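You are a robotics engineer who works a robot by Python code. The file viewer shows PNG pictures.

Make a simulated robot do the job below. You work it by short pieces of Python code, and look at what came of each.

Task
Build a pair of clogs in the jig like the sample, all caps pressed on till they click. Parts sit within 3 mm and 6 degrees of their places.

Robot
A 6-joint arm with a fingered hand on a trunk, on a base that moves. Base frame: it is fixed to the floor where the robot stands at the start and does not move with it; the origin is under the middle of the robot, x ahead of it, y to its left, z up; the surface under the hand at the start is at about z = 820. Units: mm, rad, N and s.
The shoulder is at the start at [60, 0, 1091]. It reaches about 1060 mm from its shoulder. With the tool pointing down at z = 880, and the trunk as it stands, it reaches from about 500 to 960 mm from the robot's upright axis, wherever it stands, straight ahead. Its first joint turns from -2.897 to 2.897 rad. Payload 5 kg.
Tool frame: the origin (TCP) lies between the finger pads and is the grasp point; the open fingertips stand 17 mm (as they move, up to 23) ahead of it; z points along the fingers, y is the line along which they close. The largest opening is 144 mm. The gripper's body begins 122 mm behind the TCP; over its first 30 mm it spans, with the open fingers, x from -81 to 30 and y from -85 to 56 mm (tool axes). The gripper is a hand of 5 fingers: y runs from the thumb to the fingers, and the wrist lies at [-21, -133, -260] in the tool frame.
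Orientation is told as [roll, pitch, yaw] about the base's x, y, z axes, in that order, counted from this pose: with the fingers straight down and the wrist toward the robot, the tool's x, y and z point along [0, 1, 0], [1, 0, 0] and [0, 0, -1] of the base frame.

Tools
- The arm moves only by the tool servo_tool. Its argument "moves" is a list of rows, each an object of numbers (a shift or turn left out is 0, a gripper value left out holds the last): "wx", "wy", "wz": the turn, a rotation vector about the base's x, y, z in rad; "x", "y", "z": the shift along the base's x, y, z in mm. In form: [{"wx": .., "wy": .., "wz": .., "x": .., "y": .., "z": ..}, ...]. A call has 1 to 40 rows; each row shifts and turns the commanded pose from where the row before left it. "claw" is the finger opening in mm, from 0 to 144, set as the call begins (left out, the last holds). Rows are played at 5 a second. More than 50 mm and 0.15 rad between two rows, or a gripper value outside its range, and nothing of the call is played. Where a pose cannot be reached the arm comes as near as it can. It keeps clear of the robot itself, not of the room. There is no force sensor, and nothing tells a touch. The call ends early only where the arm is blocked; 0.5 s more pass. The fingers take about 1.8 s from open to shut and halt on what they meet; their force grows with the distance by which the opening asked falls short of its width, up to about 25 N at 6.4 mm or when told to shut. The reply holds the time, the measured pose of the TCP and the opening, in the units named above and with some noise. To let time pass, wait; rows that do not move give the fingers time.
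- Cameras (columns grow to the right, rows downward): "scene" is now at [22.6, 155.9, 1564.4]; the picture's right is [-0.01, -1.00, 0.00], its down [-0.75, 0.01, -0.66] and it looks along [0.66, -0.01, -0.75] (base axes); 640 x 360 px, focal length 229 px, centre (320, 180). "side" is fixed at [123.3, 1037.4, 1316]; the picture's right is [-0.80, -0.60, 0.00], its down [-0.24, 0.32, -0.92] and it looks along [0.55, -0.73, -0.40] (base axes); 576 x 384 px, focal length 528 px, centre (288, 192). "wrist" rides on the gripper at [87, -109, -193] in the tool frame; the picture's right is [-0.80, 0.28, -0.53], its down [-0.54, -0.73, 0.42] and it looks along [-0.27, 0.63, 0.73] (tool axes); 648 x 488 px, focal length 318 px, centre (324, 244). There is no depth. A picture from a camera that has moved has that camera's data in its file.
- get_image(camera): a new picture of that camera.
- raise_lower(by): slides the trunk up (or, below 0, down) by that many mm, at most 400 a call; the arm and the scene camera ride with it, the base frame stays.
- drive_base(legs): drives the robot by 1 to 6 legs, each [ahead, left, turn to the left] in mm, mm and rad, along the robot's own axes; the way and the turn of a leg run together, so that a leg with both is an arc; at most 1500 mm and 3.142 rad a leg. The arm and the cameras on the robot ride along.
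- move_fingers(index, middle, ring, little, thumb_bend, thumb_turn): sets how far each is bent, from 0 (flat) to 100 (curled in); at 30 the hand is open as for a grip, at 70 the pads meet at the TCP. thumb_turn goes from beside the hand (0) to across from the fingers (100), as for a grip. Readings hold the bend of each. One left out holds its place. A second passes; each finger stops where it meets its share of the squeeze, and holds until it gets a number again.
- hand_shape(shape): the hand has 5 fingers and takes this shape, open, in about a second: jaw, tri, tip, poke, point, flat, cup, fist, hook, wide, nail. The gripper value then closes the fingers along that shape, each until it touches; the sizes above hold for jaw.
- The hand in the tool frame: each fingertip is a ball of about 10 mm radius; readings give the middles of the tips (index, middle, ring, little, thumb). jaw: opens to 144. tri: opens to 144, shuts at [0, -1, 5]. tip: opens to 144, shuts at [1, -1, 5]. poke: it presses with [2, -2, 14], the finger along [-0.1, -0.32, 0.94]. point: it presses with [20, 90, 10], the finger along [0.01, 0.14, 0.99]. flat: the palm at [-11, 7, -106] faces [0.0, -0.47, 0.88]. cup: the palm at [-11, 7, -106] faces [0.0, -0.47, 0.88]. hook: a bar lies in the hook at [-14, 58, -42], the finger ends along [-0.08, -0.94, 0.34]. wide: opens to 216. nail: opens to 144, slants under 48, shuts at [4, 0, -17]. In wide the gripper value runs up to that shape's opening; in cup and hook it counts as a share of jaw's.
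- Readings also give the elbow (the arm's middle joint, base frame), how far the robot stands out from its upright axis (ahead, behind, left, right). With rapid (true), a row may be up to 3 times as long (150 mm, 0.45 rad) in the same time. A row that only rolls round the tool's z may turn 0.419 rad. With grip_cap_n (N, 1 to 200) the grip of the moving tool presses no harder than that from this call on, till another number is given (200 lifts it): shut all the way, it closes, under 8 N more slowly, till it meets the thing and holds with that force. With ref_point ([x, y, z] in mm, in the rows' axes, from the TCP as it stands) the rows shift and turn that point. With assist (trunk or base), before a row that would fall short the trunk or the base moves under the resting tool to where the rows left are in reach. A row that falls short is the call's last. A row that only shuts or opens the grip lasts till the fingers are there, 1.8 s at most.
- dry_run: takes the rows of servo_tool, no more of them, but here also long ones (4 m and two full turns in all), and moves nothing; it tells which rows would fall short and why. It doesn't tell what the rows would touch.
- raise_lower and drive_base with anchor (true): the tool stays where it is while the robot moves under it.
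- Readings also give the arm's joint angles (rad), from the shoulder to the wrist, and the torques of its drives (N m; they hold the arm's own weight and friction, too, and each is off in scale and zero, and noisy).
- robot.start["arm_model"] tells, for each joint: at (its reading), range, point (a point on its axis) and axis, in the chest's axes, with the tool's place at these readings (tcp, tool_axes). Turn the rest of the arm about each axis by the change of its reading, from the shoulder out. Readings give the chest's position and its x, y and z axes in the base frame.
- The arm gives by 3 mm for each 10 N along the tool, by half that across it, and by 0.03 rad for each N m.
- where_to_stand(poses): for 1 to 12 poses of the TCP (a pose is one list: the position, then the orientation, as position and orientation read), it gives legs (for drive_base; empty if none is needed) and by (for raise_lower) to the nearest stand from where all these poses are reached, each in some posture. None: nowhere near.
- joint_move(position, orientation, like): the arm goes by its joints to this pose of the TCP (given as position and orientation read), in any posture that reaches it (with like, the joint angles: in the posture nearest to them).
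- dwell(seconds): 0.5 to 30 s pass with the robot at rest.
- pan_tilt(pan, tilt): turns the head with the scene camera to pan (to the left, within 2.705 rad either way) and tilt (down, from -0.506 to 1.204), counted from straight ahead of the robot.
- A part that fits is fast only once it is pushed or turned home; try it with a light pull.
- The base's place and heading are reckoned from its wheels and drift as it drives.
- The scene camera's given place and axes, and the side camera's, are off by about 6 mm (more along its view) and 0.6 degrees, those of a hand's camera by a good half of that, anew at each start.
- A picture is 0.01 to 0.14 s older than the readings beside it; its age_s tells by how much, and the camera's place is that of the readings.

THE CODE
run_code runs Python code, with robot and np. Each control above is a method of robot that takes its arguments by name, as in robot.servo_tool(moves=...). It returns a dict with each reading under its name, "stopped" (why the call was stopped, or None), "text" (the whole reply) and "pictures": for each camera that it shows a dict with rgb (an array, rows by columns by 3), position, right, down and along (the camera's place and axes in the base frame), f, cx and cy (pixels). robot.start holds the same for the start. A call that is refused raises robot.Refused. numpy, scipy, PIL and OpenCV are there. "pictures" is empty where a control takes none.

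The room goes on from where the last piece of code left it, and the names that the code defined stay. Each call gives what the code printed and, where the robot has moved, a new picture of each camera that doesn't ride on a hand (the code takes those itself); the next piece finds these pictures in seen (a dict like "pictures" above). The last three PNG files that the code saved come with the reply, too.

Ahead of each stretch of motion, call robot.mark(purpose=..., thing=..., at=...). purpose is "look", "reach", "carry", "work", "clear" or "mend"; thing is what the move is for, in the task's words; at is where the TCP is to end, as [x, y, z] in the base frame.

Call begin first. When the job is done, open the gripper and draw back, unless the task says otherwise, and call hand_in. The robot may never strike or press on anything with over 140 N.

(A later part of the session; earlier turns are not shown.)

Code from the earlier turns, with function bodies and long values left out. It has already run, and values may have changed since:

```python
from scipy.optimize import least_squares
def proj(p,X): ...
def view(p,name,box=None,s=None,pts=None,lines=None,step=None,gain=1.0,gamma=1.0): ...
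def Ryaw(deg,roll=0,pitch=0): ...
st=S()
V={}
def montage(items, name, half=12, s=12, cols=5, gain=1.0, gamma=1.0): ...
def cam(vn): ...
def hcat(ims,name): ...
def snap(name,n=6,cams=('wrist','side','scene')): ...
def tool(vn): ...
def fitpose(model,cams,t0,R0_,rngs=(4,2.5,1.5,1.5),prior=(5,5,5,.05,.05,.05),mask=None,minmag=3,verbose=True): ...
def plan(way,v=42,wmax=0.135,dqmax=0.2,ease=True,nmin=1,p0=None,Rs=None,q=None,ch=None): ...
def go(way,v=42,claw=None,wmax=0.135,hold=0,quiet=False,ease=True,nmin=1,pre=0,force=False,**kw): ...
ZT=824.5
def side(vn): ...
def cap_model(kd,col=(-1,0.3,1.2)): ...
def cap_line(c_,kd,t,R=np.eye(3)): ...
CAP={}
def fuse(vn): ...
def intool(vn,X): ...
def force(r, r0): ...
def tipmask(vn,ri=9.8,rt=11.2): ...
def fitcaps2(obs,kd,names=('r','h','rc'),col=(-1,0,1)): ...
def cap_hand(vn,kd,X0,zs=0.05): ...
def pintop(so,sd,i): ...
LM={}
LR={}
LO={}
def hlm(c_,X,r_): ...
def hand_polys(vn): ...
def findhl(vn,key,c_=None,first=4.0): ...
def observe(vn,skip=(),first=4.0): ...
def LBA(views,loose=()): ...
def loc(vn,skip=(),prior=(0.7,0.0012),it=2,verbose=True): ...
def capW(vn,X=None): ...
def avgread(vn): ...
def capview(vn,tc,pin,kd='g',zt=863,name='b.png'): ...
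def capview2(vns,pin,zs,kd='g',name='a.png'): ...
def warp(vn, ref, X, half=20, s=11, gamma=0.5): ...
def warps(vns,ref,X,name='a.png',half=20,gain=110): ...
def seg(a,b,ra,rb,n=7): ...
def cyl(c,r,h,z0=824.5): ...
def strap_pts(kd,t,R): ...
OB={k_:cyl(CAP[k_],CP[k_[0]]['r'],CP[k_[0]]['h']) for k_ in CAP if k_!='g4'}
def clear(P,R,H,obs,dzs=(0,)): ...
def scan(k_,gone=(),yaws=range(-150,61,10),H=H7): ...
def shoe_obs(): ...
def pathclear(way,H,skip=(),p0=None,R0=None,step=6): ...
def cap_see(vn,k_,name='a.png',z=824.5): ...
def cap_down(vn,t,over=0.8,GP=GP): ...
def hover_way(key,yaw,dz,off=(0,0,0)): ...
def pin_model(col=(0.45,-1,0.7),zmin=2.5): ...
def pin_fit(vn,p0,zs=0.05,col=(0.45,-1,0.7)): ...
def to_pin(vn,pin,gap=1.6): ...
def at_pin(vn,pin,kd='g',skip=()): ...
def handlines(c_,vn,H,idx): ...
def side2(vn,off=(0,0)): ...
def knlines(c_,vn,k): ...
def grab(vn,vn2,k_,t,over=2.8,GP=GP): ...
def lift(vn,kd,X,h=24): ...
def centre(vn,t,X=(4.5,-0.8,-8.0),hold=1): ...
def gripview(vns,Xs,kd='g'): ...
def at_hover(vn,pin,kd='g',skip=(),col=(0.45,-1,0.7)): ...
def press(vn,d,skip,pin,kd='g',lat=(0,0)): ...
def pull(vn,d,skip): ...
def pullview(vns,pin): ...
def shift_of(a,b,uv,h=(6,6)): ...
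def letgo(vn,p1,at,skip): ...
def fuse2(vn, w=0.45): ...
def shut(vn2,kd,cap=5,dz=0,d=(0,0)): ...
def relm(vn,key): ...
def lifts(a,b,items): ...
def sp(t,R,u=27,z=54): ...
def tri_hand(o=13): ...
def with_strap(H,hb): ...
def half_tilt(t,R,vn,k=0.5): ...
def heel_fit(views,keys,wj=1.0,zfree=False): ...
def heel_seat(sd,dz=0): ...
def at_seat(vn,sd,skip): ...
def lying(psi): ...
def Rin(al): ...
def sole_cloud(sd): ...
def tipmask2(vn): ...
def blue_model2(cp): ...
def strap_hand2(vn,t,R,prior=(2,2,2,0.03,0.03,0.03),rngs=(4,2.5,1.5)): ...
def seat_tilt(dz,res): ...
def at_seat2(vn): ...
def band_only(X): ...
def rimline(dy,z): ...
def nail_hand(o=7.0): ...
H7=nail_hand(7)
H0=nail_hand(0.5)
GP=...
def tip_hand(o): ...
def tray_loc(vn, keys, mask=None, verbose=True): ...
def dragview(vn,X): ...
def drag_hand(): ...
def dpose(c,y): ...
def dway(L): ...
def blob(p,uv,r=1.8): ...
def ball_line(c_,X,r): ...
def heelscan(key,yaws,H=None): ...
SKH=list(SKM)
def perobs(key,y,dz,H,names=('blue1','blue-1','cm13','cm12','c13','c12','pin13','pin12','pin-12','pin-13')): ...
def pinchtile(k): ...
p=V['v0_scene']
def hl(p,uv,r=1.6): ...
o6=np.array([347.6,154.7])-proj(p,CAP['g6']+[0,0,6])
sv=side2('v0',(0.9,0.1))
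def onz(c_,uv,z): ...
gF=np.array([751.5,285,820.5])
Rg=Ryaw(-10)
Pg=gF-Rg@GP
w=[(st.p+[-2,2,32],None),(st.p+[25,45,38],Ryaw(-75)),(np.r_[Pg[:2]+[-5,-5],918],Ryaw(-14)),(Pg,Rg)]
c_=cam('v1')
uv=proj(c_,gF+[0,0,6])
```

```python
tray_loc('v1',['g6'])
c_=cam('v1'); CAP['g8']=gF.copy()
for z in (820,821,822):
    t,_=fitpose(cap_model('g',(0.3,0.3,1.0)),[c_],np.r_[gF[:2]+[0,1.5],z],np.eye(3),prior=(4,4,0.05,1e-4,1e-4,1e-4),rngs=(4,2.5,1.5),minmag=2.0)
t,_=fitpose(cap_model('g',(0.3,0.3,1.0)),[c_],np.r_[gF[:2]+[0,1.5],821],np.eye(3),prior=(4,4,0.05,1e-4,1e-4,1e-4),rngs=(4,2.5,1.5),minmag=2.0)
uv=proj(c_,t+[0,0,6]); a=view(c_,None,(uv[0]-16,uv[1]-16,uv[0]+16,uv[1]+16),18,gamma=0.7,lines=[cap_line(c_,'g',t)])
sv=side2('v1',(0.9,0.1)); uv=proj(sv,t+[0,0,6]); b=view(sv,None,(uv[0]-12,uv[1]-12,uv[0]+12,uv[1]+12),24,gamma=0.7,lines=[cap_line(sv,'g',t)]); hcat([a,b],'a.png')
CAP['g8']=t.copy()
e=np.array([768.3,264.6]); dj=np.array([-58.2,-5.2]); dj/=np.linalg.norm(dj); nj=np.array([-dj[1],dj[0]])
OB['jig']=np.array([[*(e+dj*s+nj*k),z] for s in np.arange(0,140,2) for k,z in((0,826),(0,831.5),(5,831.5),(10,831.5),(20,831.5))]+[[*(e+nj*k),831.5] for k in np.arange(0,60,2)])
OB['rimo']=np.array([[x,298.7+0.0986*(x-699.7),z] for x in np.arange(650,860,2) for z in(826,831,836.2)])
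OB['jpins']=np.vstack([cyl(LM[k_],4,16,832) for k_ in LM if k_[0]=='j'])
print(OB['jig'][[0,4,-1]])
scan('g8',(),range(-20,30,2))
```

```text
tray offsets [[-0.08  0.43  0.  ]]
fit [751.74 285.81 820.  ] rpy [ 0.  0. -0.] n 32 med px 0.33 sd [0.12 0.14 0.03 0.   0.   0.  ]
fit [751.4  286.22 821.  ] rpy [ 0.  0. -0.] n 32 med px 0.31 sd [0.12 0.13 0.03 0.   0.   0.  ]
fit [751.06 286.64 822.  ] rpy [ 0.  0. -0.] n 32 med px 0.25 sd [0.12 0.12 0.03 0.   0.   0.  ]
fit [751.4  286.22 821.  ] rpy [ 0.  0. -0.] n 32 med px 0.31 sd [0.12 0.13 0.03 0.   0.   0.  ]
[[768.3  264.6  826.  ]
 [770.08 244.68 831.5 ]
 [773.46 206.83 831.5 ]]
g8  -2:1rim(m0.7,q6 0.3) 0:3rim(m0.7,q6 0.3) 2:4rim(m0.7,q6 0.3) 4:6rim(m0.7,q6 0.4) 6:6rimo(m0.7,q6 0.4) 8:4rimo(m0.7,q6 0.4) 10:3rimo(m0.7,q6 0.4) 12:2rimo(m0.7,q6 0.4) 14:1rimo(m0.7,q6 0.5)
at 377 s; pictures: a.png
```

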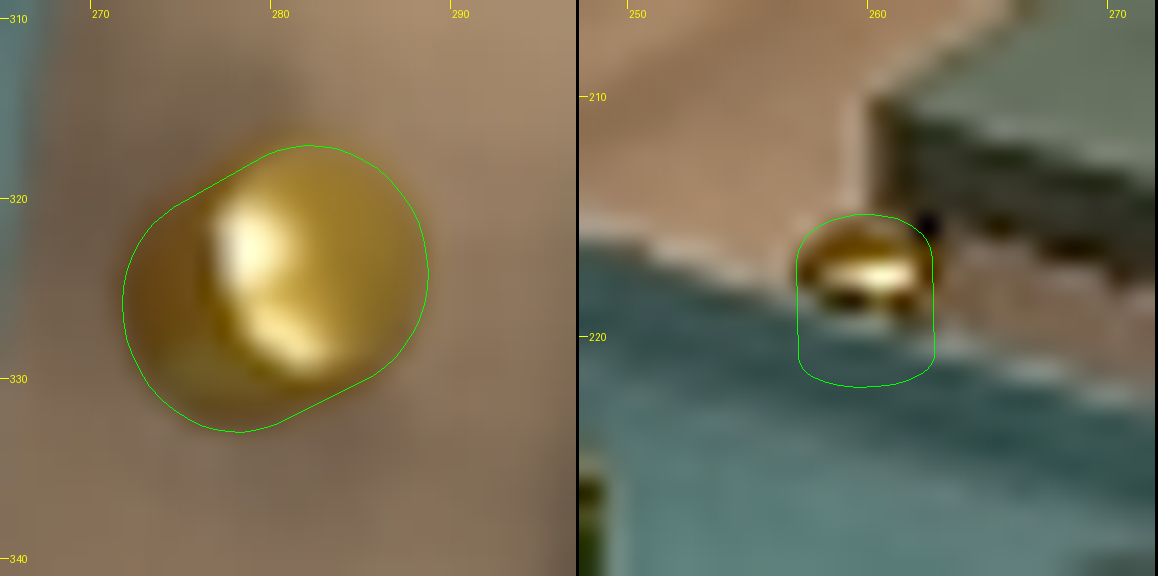

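```python
ZB=820.5; CAP['g8'][2]=ZB
Rg=Ryaw(5); Pg=CAP['g8']-Rg@np.array([4.3,-1.0,-8.0]); print(Pg)
offt=st.p-tool('v1')[0]; print(offt)
w=[(Pg+offt+[0,0,45],Rg),(Pg+offt+[0,0,24],Rg)]
print(pathclear(w,H7),{n:round(float(clear(Pg,Rg,H7,{n:OB[n]})[0]),1) for n in OB if clear(Pg,Rg,H7,{n:OB[n]})[0]<20})
go(w,v=[16,10],hold=1)
snap('v2'); fuse2('v2',0.3)
def cap_see2(vn,k_,z,col=(0.3,0.3,1.0),name='a.png'):
    kd=k_[0]; c_=cam(vn); m=tipmask(vn,11,12.5)
    t,_=fitpose(cap_model(kd,col),[c_],np.r_[CAP[k_][:2],z],np.eye(3),mask=m,prior=(4,4,0.05,1e-4,1e-4,1e-4),rngs=(4,2.5,1.5),minmag=2.0)
    uv=proj(c_,t+[0,0,6]); a=view(c_,None,(uv[0]-25,uv[1]-25,uv[0]+25,uv[1]+25),13,gamma=0.6,lines=[cap_line(c_,kd,t)]); b=view(c_,None,(200,170,460,430),2.5,gamma=0.8)
    hcat([a,b],name); print('cap',t,'in tool',intool(vn,t),'tool',tool(vn)[0],'cmd',st.p); return t
t=cap_see2('v2','g8',ZB)
```

```text
[752.77 282.03 812.5 ]
[-0.78 -0.04  2.64]
[(np.float64(33.5), 'rimo'), (np.float64(15.4), 'rimo')] {'rim': 6.6, 'sole1': 14.8, 'jig': 10.1, 'rimo': 6.5, 'jpins': 16.9}
t 379.0 pos [752.0, 283.6, 834.3] rpy [ 0.   -0.29  5.1 ] err [ 0.   1.6 -4.8] open 22.1 stopped None
fit [751.23 286.2  820.5 ] rpy [ 0. -0. -0.] n 20 med px 0.24 sd [0.17 0.12 0.03 0.   0.   0.  ]
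cap [751.23 286.2  820.5 ] in tool [ 4.2  -0.5  15.07] tool [752.07 282.08 835.57] cmd [751.99 281.98 839.14]
at 379 s; pictures: scene, side, a.png
```

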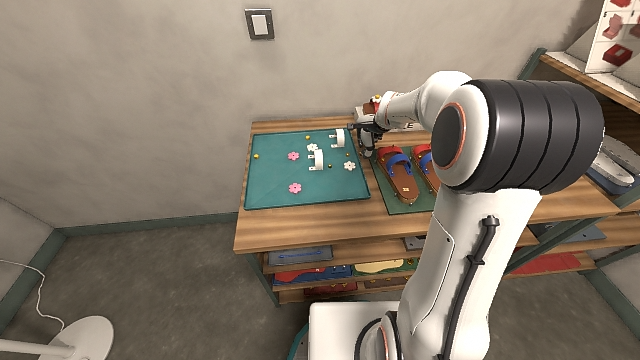

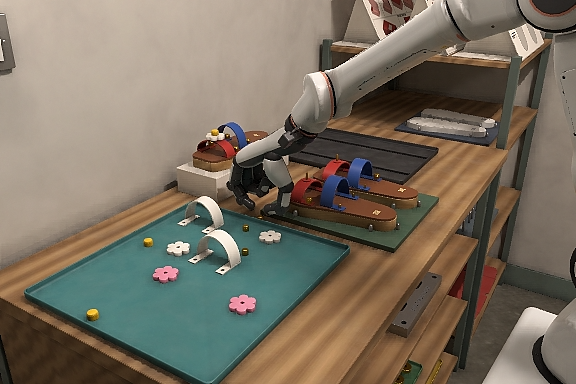

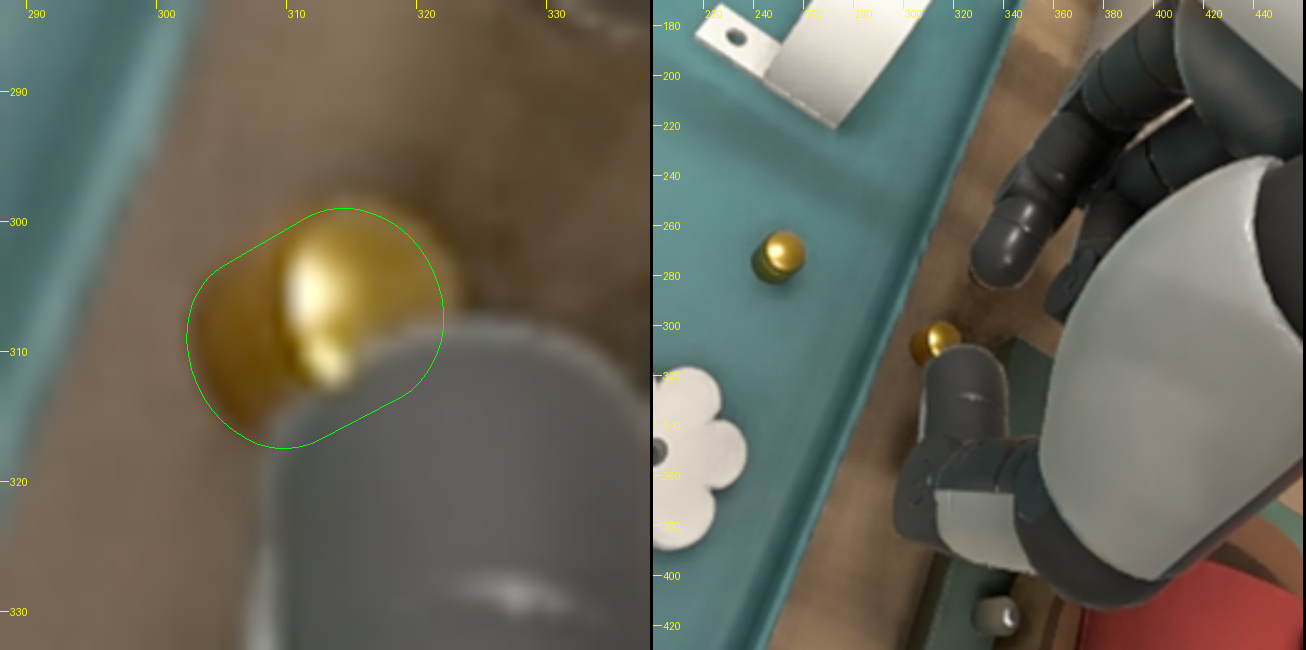

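```python
r0=st.last
centre('v2',t,X=(4.15,-0.9,-8.0))
snap('v3'); fuse('v3'); t=cap_see2('v3','g8',ZB); print(V['v3']['read']['fingertips'], force(V['v3']['read'],r0))
montage([pinchtile(k) for k in ['s2','u2','v3']],'b.png',half=19,s=11,cols=3,gamma=0.6)
```

```text
t 380.2 pos [752.3, 282.7, 814.3] rpy [ 0.   -0.34  5.1 ] err [-0.1  0.7 -1.8] open 22.5 stopped None
force (array([ 0.38, -0.15,  2.4 ]), 2.6048914163373857)
fit [750.32 286.14 820.5 ] rpy [-0. -0. -0.] n 18 med px 0.33 sd [0.17 0.12 0.03 0.   0.   0.  ]
cap [750.32 286.14 820.5 ] in tool [ 4.57 -2.01 -7.13] tool [752.73 281.75 813.38] cmd [752.41 282.03 816.07]
[[3.3, 20.7, -16.1], [-11.7, -4.8, -66.5], [-34.8, -10.0, -78.9], [-51.0, -11.4, -88.6], [3.3, -23.1, -17.9]] (array([ 0.38, -0.15,  2.4 ]), 2.6048914163373857)
at 380 s; pictures: scene, side, a.png, b.png
```

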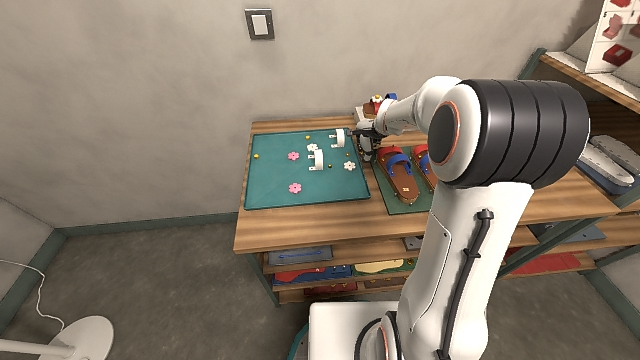

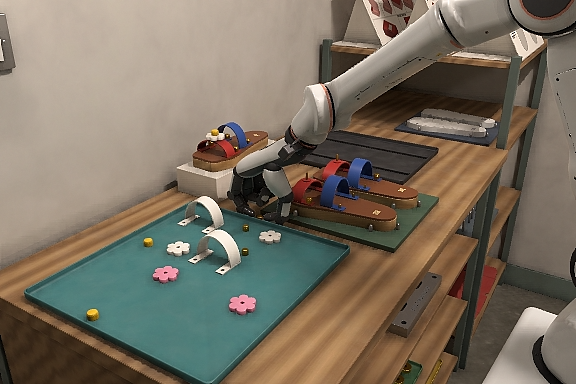

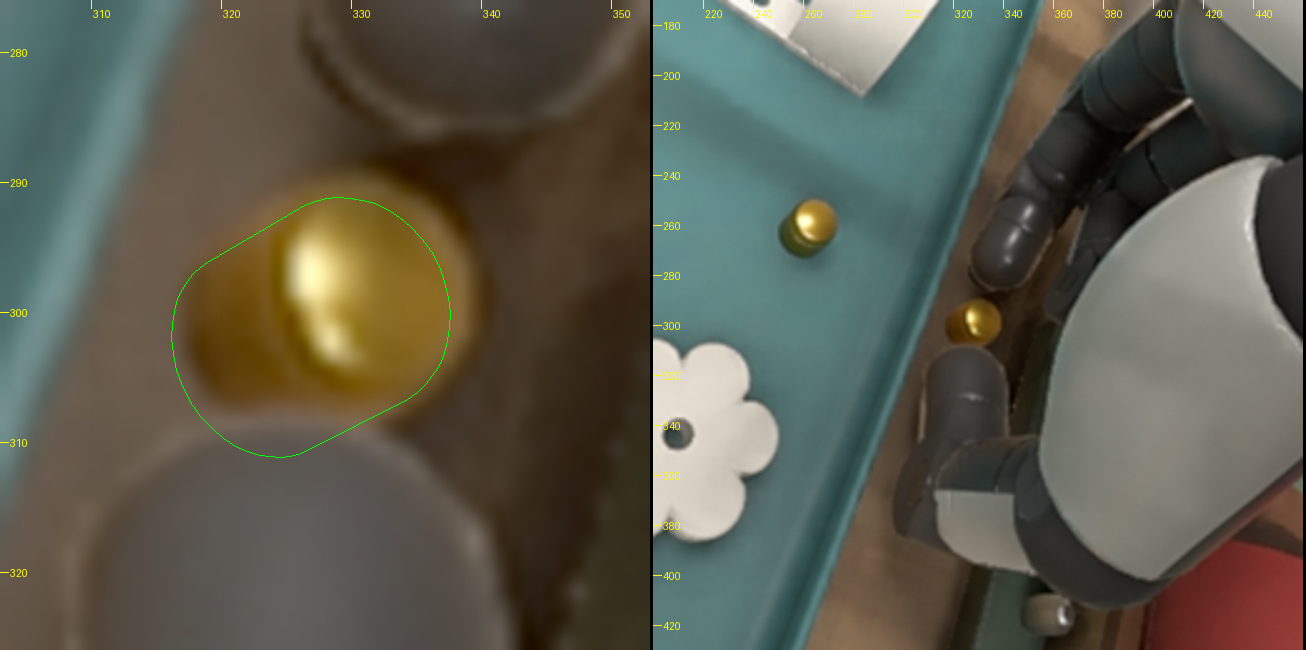

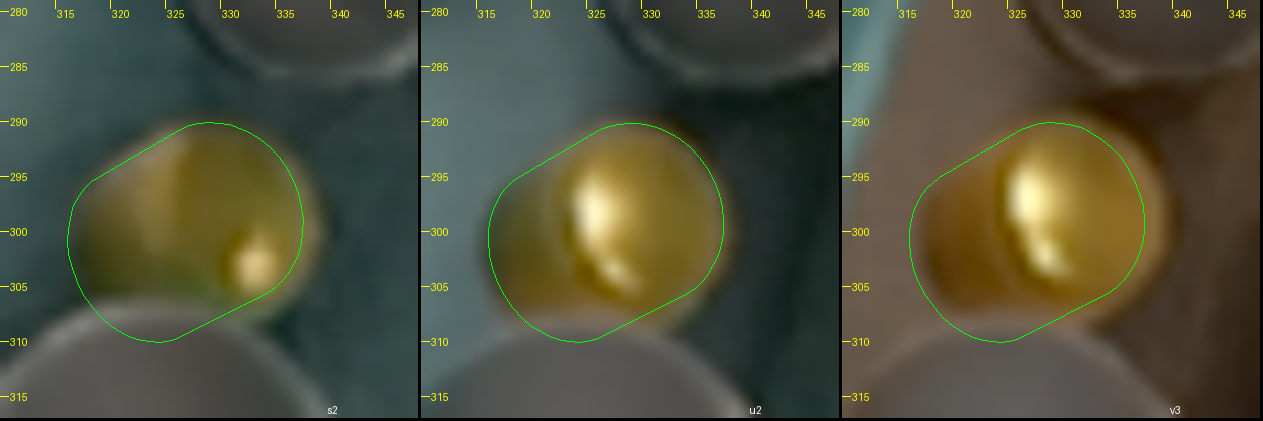

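```python
r=go([(st.p+[0,-0.15,-0.4],None)],claw=0,grip_cap_n=5,hold=4)
snap('v4'); fuse('v4'); print(V['v4']['read']['fingertips'],force(V['v4']['read'],r0))
montage([pinchtile(k) for k in ['i7','k2','s3','u3','l1','l4','l8','v4']],'b.png',half=19,s=9,cols=4,gamma=0.6)
```

```text
t 382.4 pos [752.1, 282.9, 813.8] rpy [ 0.   -0.29  5.1 ] err [-0.3  1.  -1.9] open 9.2 stopped None
[[5.1, 13.3, -17.6], [-11.7, -4.1, -81.1], [-35.6, -8.3, -91.1], [-52.5, -9.0, -98.1], [3.3, -15.8, -18.4]] (array([ 0.56, -0.66,  0.65]), 0.9837855108410251)
at 382 s; pictures: scene, side, b.png
```

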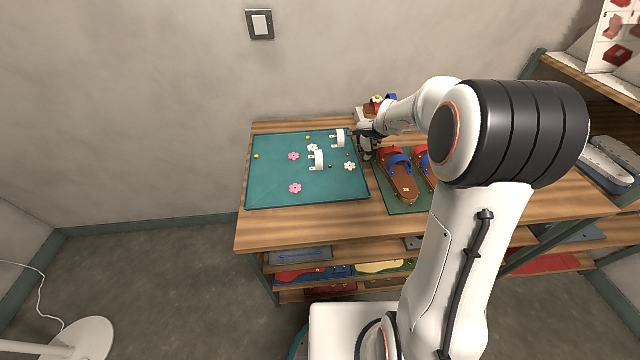

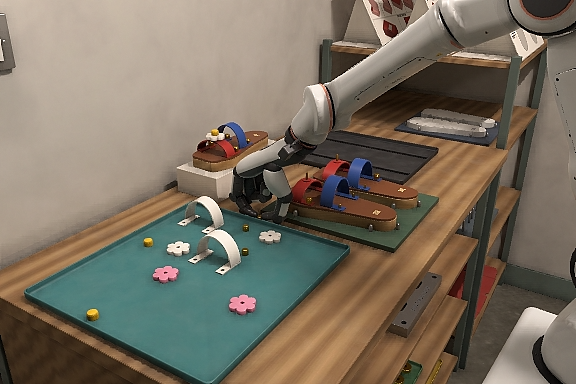

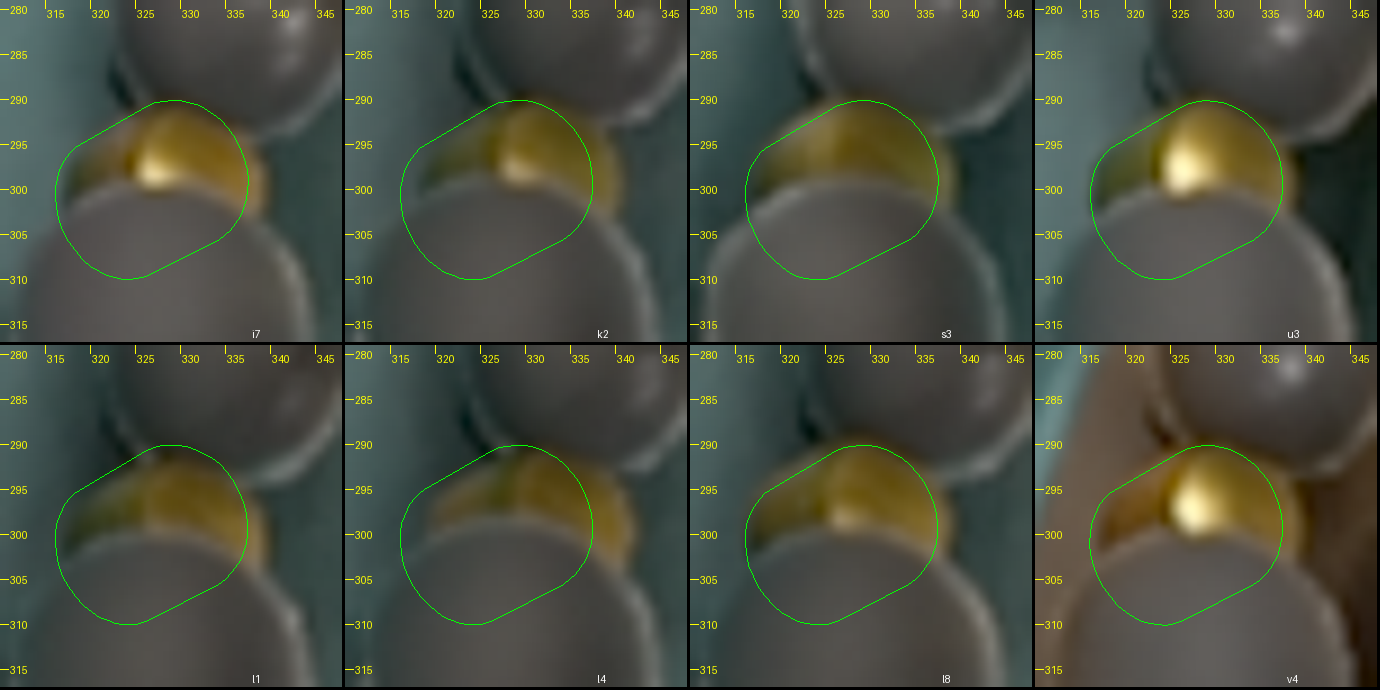

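```python
robot.mark(purpose='carry',thing='gold cap',at=[612,89,857])
r=go([(st.p+[0,0,10],None)],v=5,ease=False); snap('v5'); fuse('v5')
r=go([(st.p+[0,0,18],None)],v=4.5,ease=False); snap('v6'); fuse('v6')
montage([pinchtile(k) for k in ['i8','k3','s4','u4','v4','v5','v6','s5']],'b.png',half=19,s=9,cols=4,gamma=0.6)
```

```text
t 383.1 pos [752.3, 283.3, 822.7] rpy [ 0.   -0.29  4.98] err [-0.1  1.4 -3. ] open 9.0 stopped None
t 384.3 pos [752.4, 283.5, 840.5] rpy [ 0.   -0.29  5.1 ] err [-0.   1.6 -3.2] open 9.0 stopped None
at 384 s; pictures: scene, side, b.png
```

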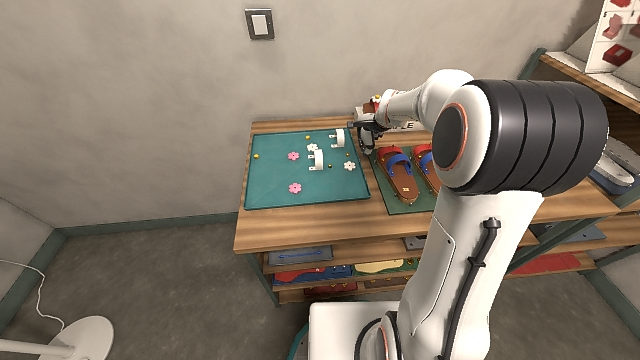

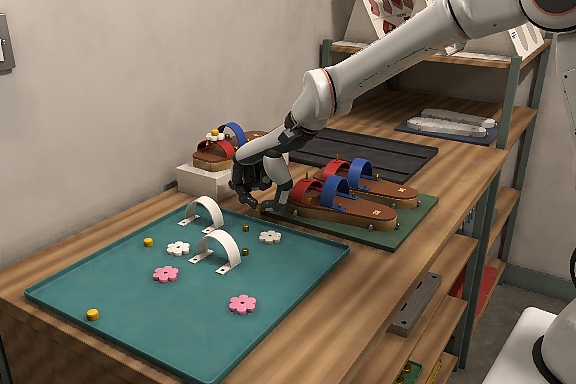

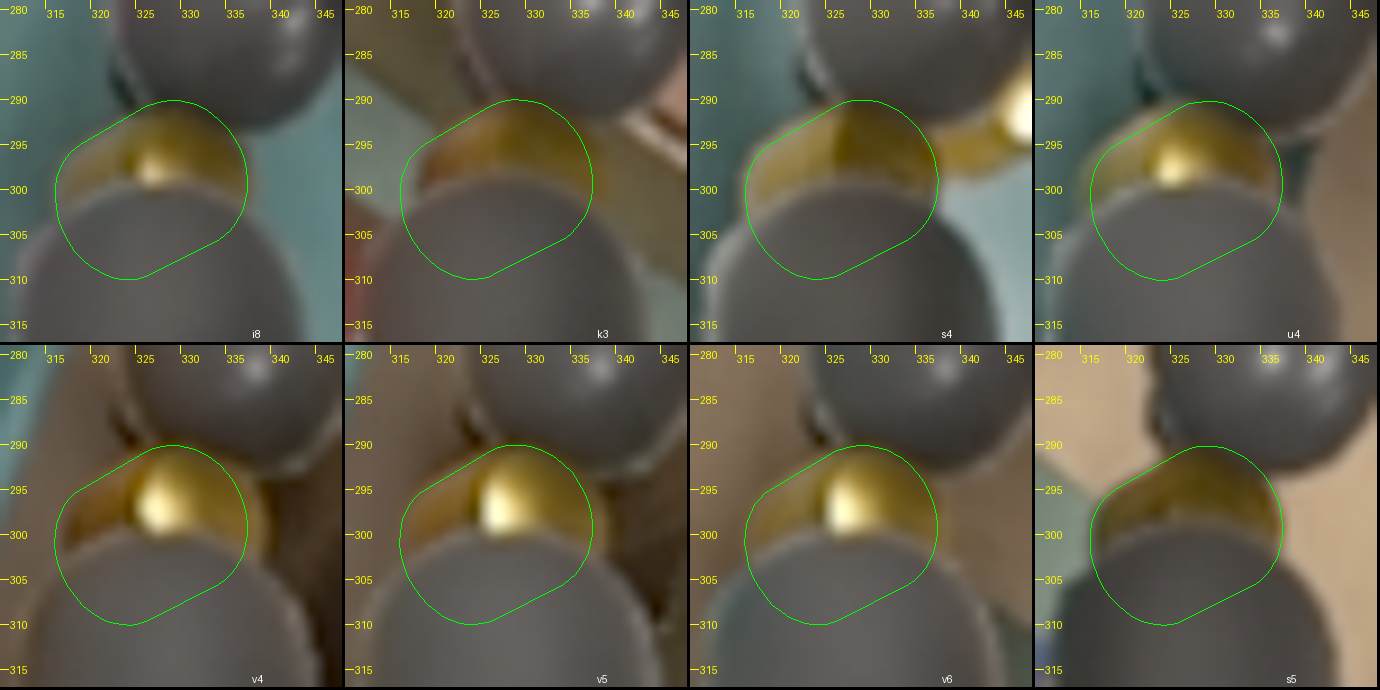

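```python
Xc=np.array([4.7,-1.2,-7.5])
key=('p',-1,2); Ph,Rh=hover_way(key,-88,26,off=(0.5,0.5,0))
w=[(st.p+[0,0,45],Ryaw(2)),(st.p+[-12,-15,85],Ryaw(-10)),(np.r_[Ph[:2]+[8,30],928],Rh),(np.r_[Ph[:2],922],Rh),(Ph+[0,0,2.5],Rh)]
print(pathclear(w,H0),plan(w,[16,22,30,18,10])[3])
go(w,v=[16,22,30,18,10],wmax=0.11,hold=1)
pin=LM[key].copy(); SK=SKH+[key,('j',1,'ho')]
pf=at_hover('v7',pin,skip=SK,col=(-1,-0.4,0.7))
c_=cam('v7'); print(findhl('v7',key),proj(c_,hlm(c_,LM[key],LR[key])))
for k_ in LO['v7']: print(k_,np.round(LO['v7'][k_]-proj(c_,hlm(c_,LM[k_],LR[k_])),2))
```

```text
[(np.float64(19.0), 'rimo'), (np.float64(50.7), 'red1'), (np.float64(21.9), 'blue1'), (np.float64(19.9), 'blue-1'), (np.float64(3.0), 'blue-1')] {'n': 21, 'err': np.float64(0.0), 'q6': np.float64(0.44), 'marg': np.float64(0.67), 'q': array([ 0.16,  0.15,  1.89, -1.09,  1.28,  1.37])}
t 389.3 pos [613.2, 90.3, 890.8] rpy [ -0.34  -0.34 -88.24] err [ 0.   0.8 -3.1] open 8.3 stopped None
loc v7 4 [-0.12  0.32  1.14 -0.01 -0.01 -0.  ] rms 0.3 []
fit [616.04  93.74 897.93] rpy [ 0.  0. -0.] n 3 med px 0.44 sd [0.87 1.34 0.03 0.   0.   0.  ]
cap in tool [ 4.32 -1.45 -7.5 ] open 8.3
fit [618.1   91.2  862.92] rpy [-0.  0. -0.] n 22 med px 0.05 sd [0.09 0.1  0.02 0.   0.   0.  ]
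pin fit - map [ 0.77  0.87 -0.  ] cap-pin [-0.9   3.17 25.  ]
[305.26 309.07] [306.28 307.73]
('j', 1, 'fi') [-0.07 -0.03]
('j', 1, 'hi') [ 0.07 -0.23]
('j', -1, 'toe') [0.36 0.56]
('j', -1, 'fi') [-0.47 -0.07]
at 389 s; pictures: scene, side, a.png
```

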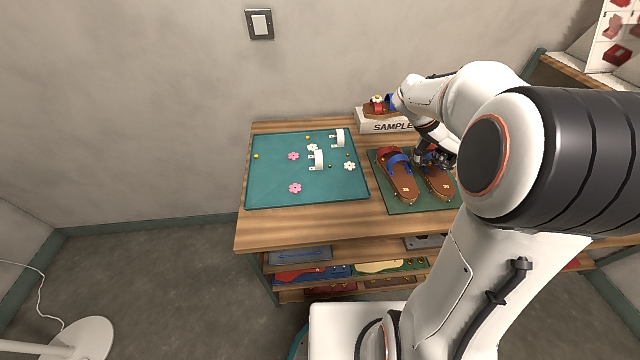

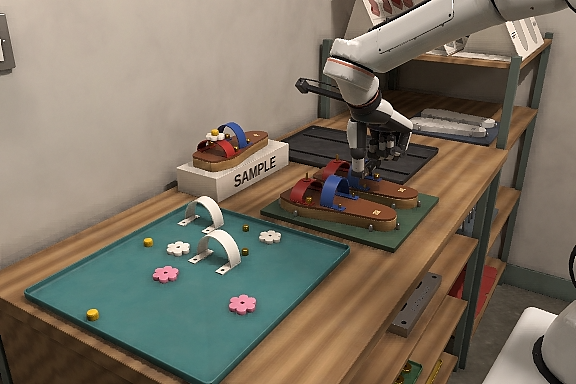

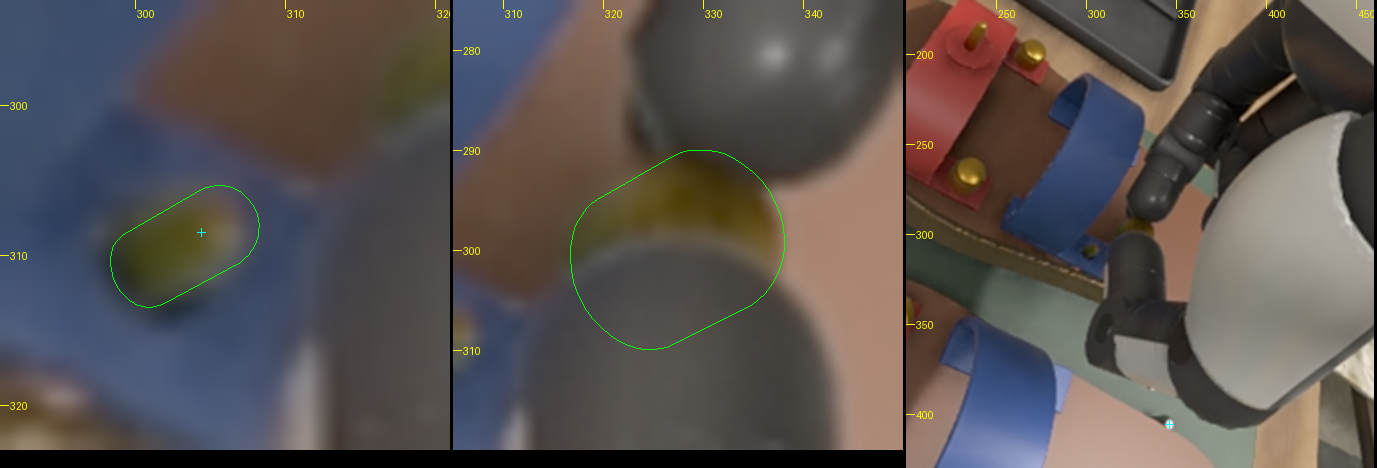

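```python
Xc=np.array([4.85,-1.3,-7.2])
LM[key]=LM[key]+[0.75,0.95,0]; pin=LM[key].copy(); OB['blue-1']=OB['blue-1']+[0.4,0.5,0]
r0=st.last
to_pin('v7',pin,gap=2.0)
tc=at_pin('v8',pin,skip=SK); print(list(LO['v8']),force(V['v8']['read'],r0))
c_=cam('v8'); print(findhl('v8',key),proj(c_,hlm(c_,LM[key],LR[key])))
```

```text
t 390.4 pos [614.4, 88.1, 868.3] rpy [ -0.34  -0.23 -88.24] err [-0.3  1.  -2.9] open 8.3 stopped None
loc v8 4 [-0.05  0.17  0.44 -0.   -0.02 -0.02] rms 0.21 []
fit [619.39  89.5  874.82] rpy [ 0. -0.  0.] n 12 med px 0.42 sd [0.12 0.33 0.03 0.   0.   0.  ]
cap-pin [ 0.91 -0.74  1.89] seen [ 1.31 -1.79  1.9 ] open 8.3
[('j', 1, 'fi'), ('j', 1, 'hi'), ('j', -1, 'toe'), ('j', -1, 'fi')] (array([ 1.33, -0.13, -1.45]), -0.7451889427483551)
None [321.76 304.74]
at 390 s; pictures: scene, side, a.png
```

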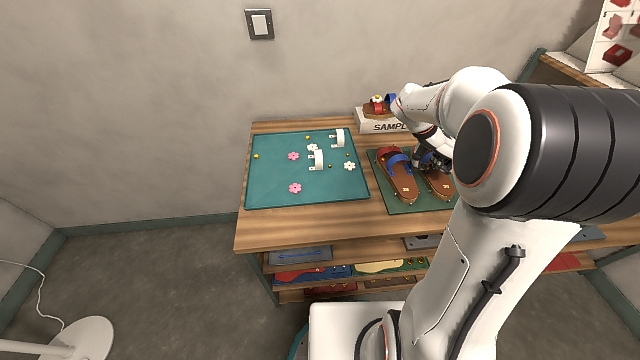

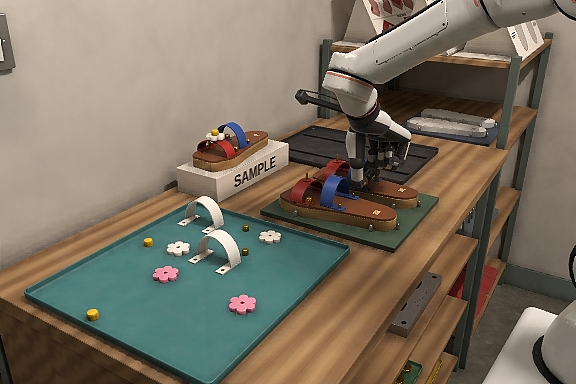

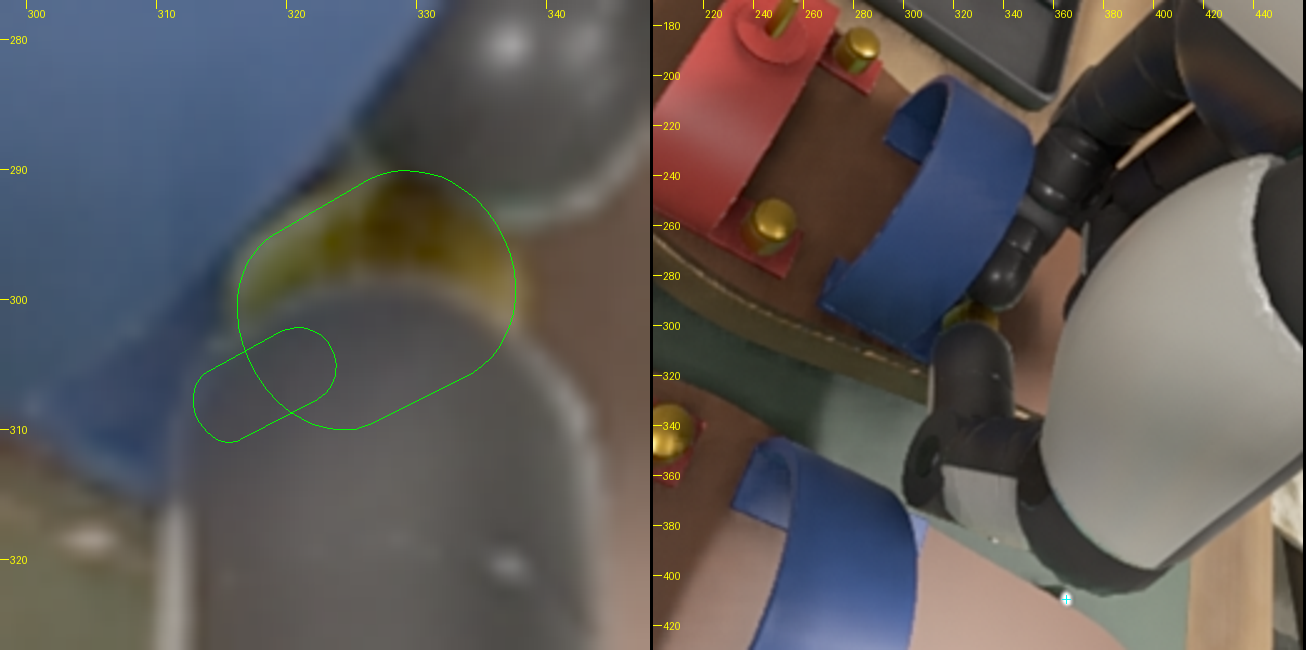

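```python
robot.mark(purpose='work',thing='gold cap',at=[613,90,857])
p1=st.p+[-0.9,0.8,-1.0]
r=go([(p1,None),(p1+[0,0,-7.0],None)],v=[1.3,2.4],ease=False,hold=1)
snap('v9'); loc('v9',skip=SK); tc=capW('v9'); print('cap-pin',tc-pin-[0,0,2],'force',force(V['v9']['read'],r0),'open',V['v9']['read']['opening'],'off',tool('v9')[0][2]-st.p[2],tool('v8')[0][2]-st.p[2]-8)
hcat([view(cam(v_),None,(290,260,370,340),8,gamma=0.6,lines=[cap_line(cam(v_),'g',capW(v_))]) for v_ in('v8','v9')],'a.png')
```

```text
t 391.9 pos [614.6, 89.8, 859.8] rpy [ -0.34  -0.34 -88.24] err [ 0.8  1.9 -3.4] open 8.3 stopped None
loc v9 4 [-0.23 -0.2   0.47 -0.02  0.01  0.03] rms 0.14 []
cap-pin [-0.43 -0.2  -6.09] force (array([1.12, 0.14, 0.5 ]), 1.074406731116653) open 8.3 off -3.5560173117722798 -3.5680926626127984
at 392 s; pictures: scene, side, a.png
```

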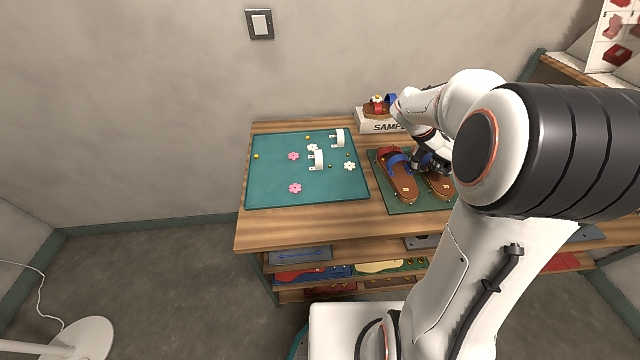

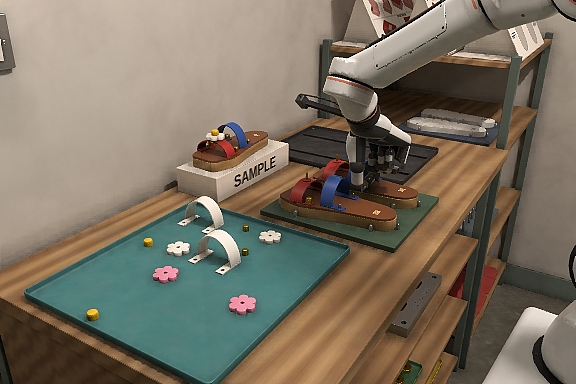

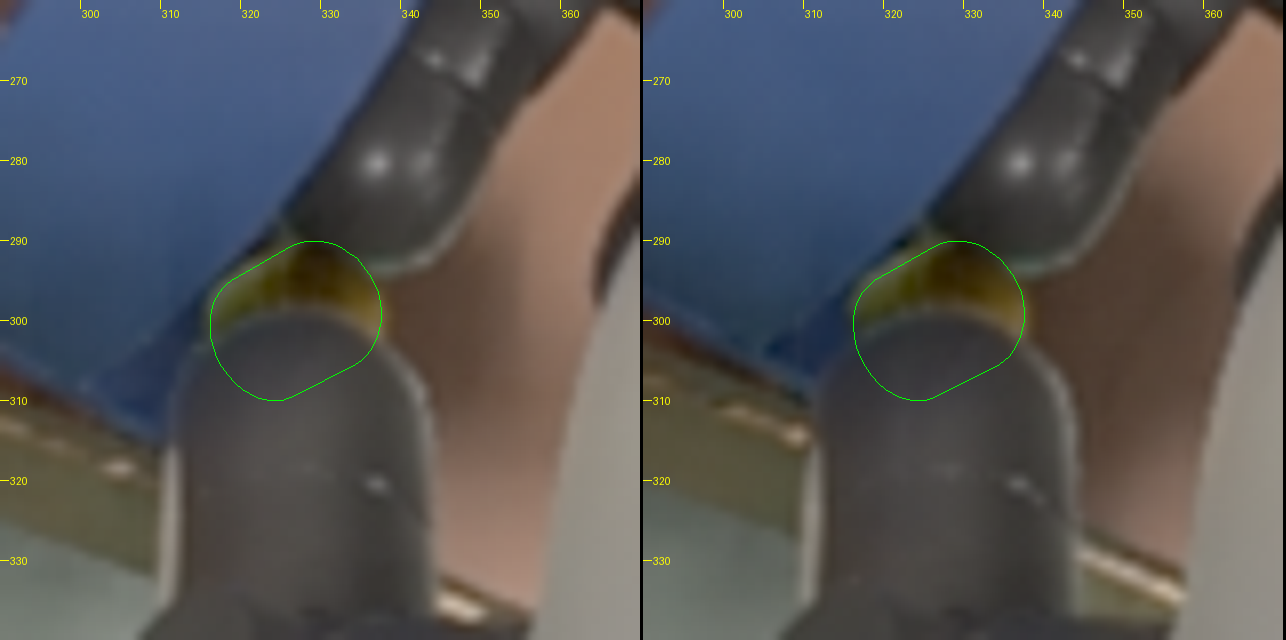

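```python
off=-3.55
df=press('v10',10.6,SK,pin)
pull('v11',df-off+8.0,SK)
pullview(['v9','v10','v11'],pin)
items=[('blue band',np.array([648,78,903.])),('heel',np.array([530,75,858.])),('t',LM[('t',-1)]),('toe cap',np.r_[LM[('p',-1,0)][:2],874]),('other shoe t',LM[('t',1)])]
lifts('v9','v11',items); lifts('v9','v10',items)
```

```text
t 393.4 pos [614.2, 89.1, 856.9] rpy [  0.23  -0.46 -88.18] err [0.4 1.2 4.3] open 8.4 stopped None
loc v10 4 [ 0.09  0.35  1.1  -0.01 -0.03 -0.03] rms 0.23 []
press force (array([ 0.12,  1.03, 15.87]), 15.796665200478133) tool [613.52  89.54 857.19] deflection 4.567981561863803 cap z 864.3917269159078
t 394.7 pos [612.9, 88.8, 864.6] rpy [ -0.34  -0.17 -88.18] err [-0.9  0.9 -4.1] open 6.4 stopped None
loc v11 4 [-0.19  0.46  0.4   0.   -0.    0.  ] rms 0.2 []
pull force (array([-1.37,  1.55, -1.14]), -2.0512902847928123) tool [612.3   89.53 864.42] open 6.4
blue band [ 0.13 -2.27]
heel [-0.74 -0.4 ]
t [-0.14 -0.07]
toe cap [-0.06  0.04]
other shoe t [0. 0.]
blue band [-0.04  1.28]
heel [-0.21 -0.06]
t [ 0.02 -0.01]
toe cap [0.04 0.  ]
other shoe t [0.01 0.  ]
at 395 s; pictures: scene, side, a.png, b.png
```

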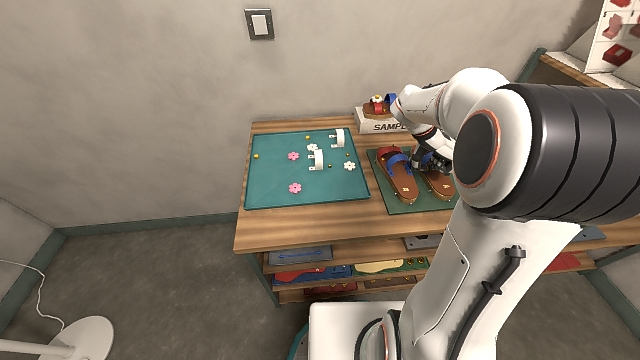

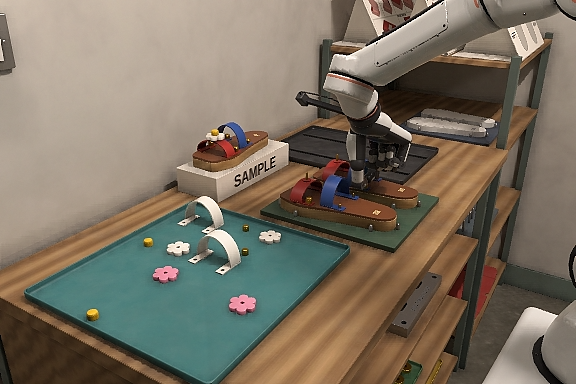

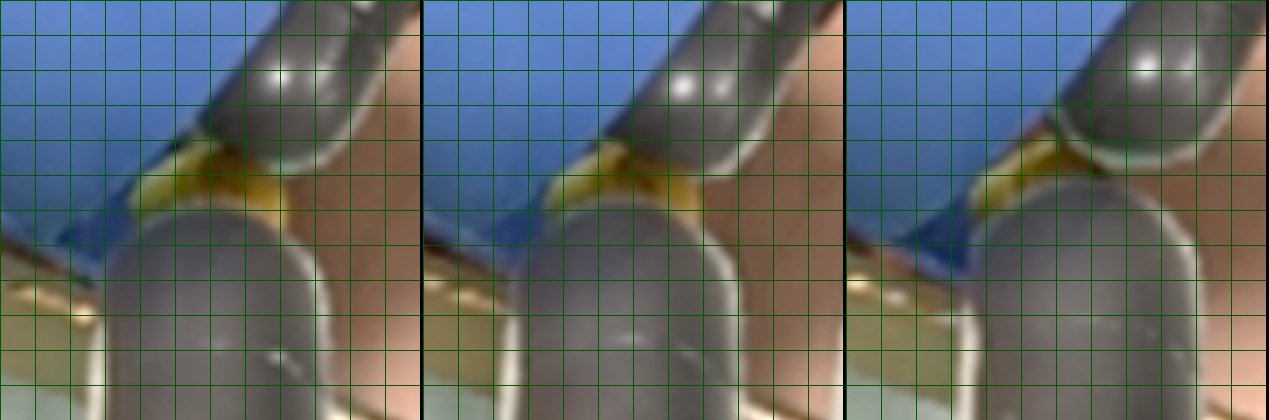

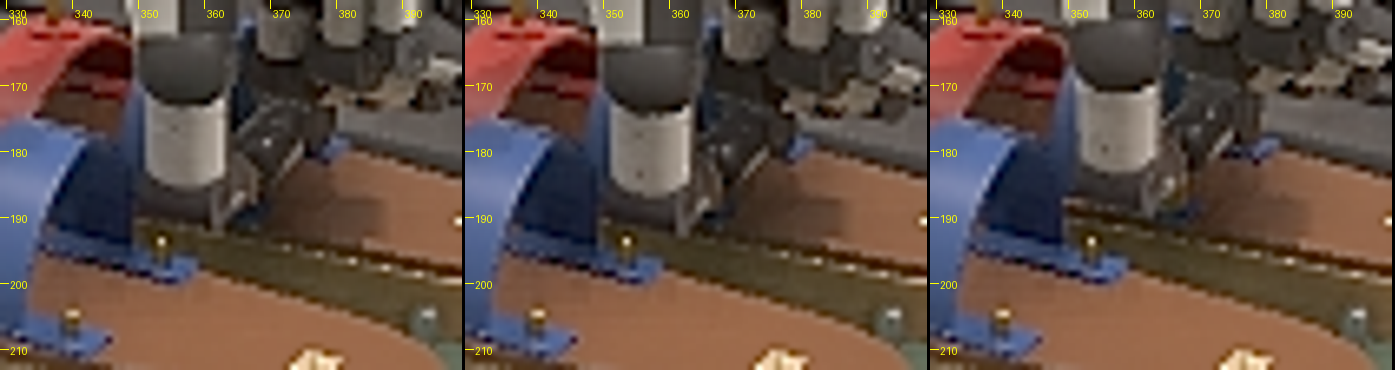

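```python
for uv in [(375,195),(385,197),(400,189),(410,195),(340,163),(330,168)]:
    print(uv,np.round(shift_of(side('v9')['rgb'],side('v11')['rgb'],np.array(uv,float),(4,4)),2),np.round(shift_of(side('v10')['rgb'],side('v11')['rgb'],np.array(uv,float),(4,4)),2))
warps(['v10','v11'],'v10',np.array([660,92,862.]),'a.png',half=45)
```

```text
(375, 195) [0.76 0.1 ] [0.74 0.08]
(385, 197) [0.9  0.06] [1.02 0.08]
(400, 189) [-0.07 -0.02] [-0.08 -0.02]
(410, 195) [-0.4  -0.13] [-0.47 -0.07]
(340, 163) [-0.04 -0.06] [-0.02 -0.06]
(330, 168) [ 0.05 -0.18] [ 0.17 -0.42]
at 395 s; pictures: a.png
```

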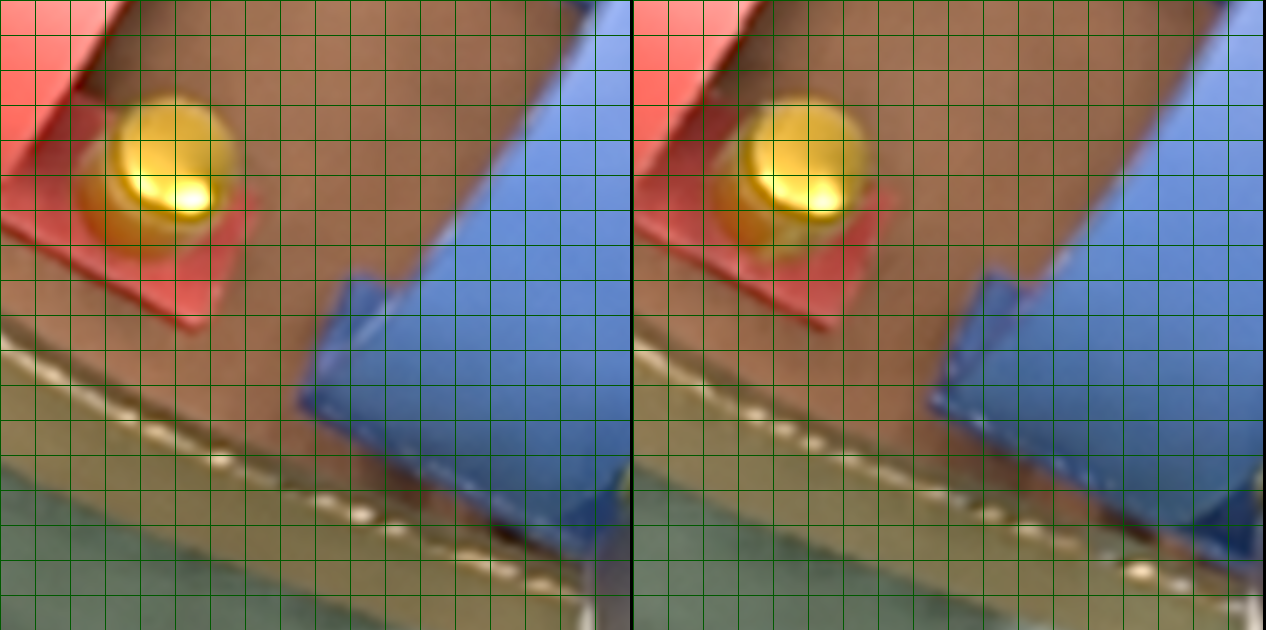

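```python
robot.mark(purpose='clear',thing='gold cap',at=[610,92,925])
r=robot.servo_tool(moves=[dict(x=0.0)],claw=22,grip_cap_n=25); st.last=r; print(r['opening'],r['time_s'])
w=[(st.p+[-1.5,0,28],None),(st.p+[-4,4,60],None)]
print(pathclear(w,H7,skip=('pin-12',),p0=st.p+[0,0,-3.5]))
go(w,v=[12,20])
snap('v12'); loc('v12',skip=SK)
def seatview(vn,pin,z=864.3,kd='g'):
    seat=np.r_[pin[:2],z]; c_=cam(vn); uv=proj(c_,seat+[0,0,6]); a=view(c_,None,(uv[0]-22,uv[1]-22,uv[0]+22,uv[1]+22),12,gamma=0.6,lines=[cap_line(c_,kd,seat)])
    sv=side2(vn,(0.9,0)); uv=proj(sv,seat); b=view(sv,None,(uv[0]-11,uv[1]-13,uv[0]+11,uv[1]+9),24,gamma=0.7,lines=[cap_line(sv,kd,seat)]); hcat([a,b],'a.png')
seatview('v12',pin)
OB['cm12']=cyl(pin,5.85,11.8,864.3); SKH.append(('p',-1,2)); OB.pop('g8',None)
scan('g5',(),range(-60,20,5)); scan('g6',(),range(-40,-15,2)); scan('g6',('fw2',),range(-40,10,4))
```

```text
22.1 396.2
[(np.float64(2.6), 'blue-1'), (np.float64(4.7), 'blue-1')]
t 397.8 pos [610.1, 93.6, 925.3] rpy [ -0.23  -0.29 -88.18] err [ 0.3  1.7 -3.4] open 22.4 stopped None
loc v12 5 [ 0.02  0.3   0.92  0.   -0.01 -0.05] rms 0.22 []
g5  -40:2w2(m0.6,q6 0.9) -35:4w2(m0.6,q6 0.8) -30:6w2(m0.6,q6 0.7) -25:8w2(m0.5,q6 0.7) -20:10w2(m0.5,q6 0.6) -15:12w2(m0.5,q6 0.5) -10:13w2(m0.5,q6 0.4) -5:15w2(m0.5,q6 0.4) 0:15w2(m0.5,q6 0.3) 5:10w2(m0.5,q6 0.3) 10:5w2(m0.5,q6 0.3) 15:1w2(m0.5,q6 0.3)
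g6  -38:0rim(m0.7,q6 0.8) -36:1rim(m0.7,q6 0.8) -34:2rim(m0.7,q6 0.7) -32:2rim(m0.7,q6 0.7) -30:2fw2(m0.7,q6 0.7) -28:1fw2(m0.7,q6 0.6) -26:1fw2(m0.7,q6 0.6) -24:0fw2(m0.7,q6 0.6)
g6  -36:1rim(m0.7,q6 0.8) -32:2rim(m0.7,q6 0.7) -28:4rim(m0.7,q6 0.6) -24:6rim(m0.7,q6 0.6) -20:8rim(m0.7,q6 0.5) -16:11rim(m0.7,q6 0.5) -12:7w1(m0.7,q6 0.4) -8:4w1(m0.6,q6 0.4) -4:1w1(m0.6,q6 0.3)
at 398 s; pictures: scene, side, a.png
```

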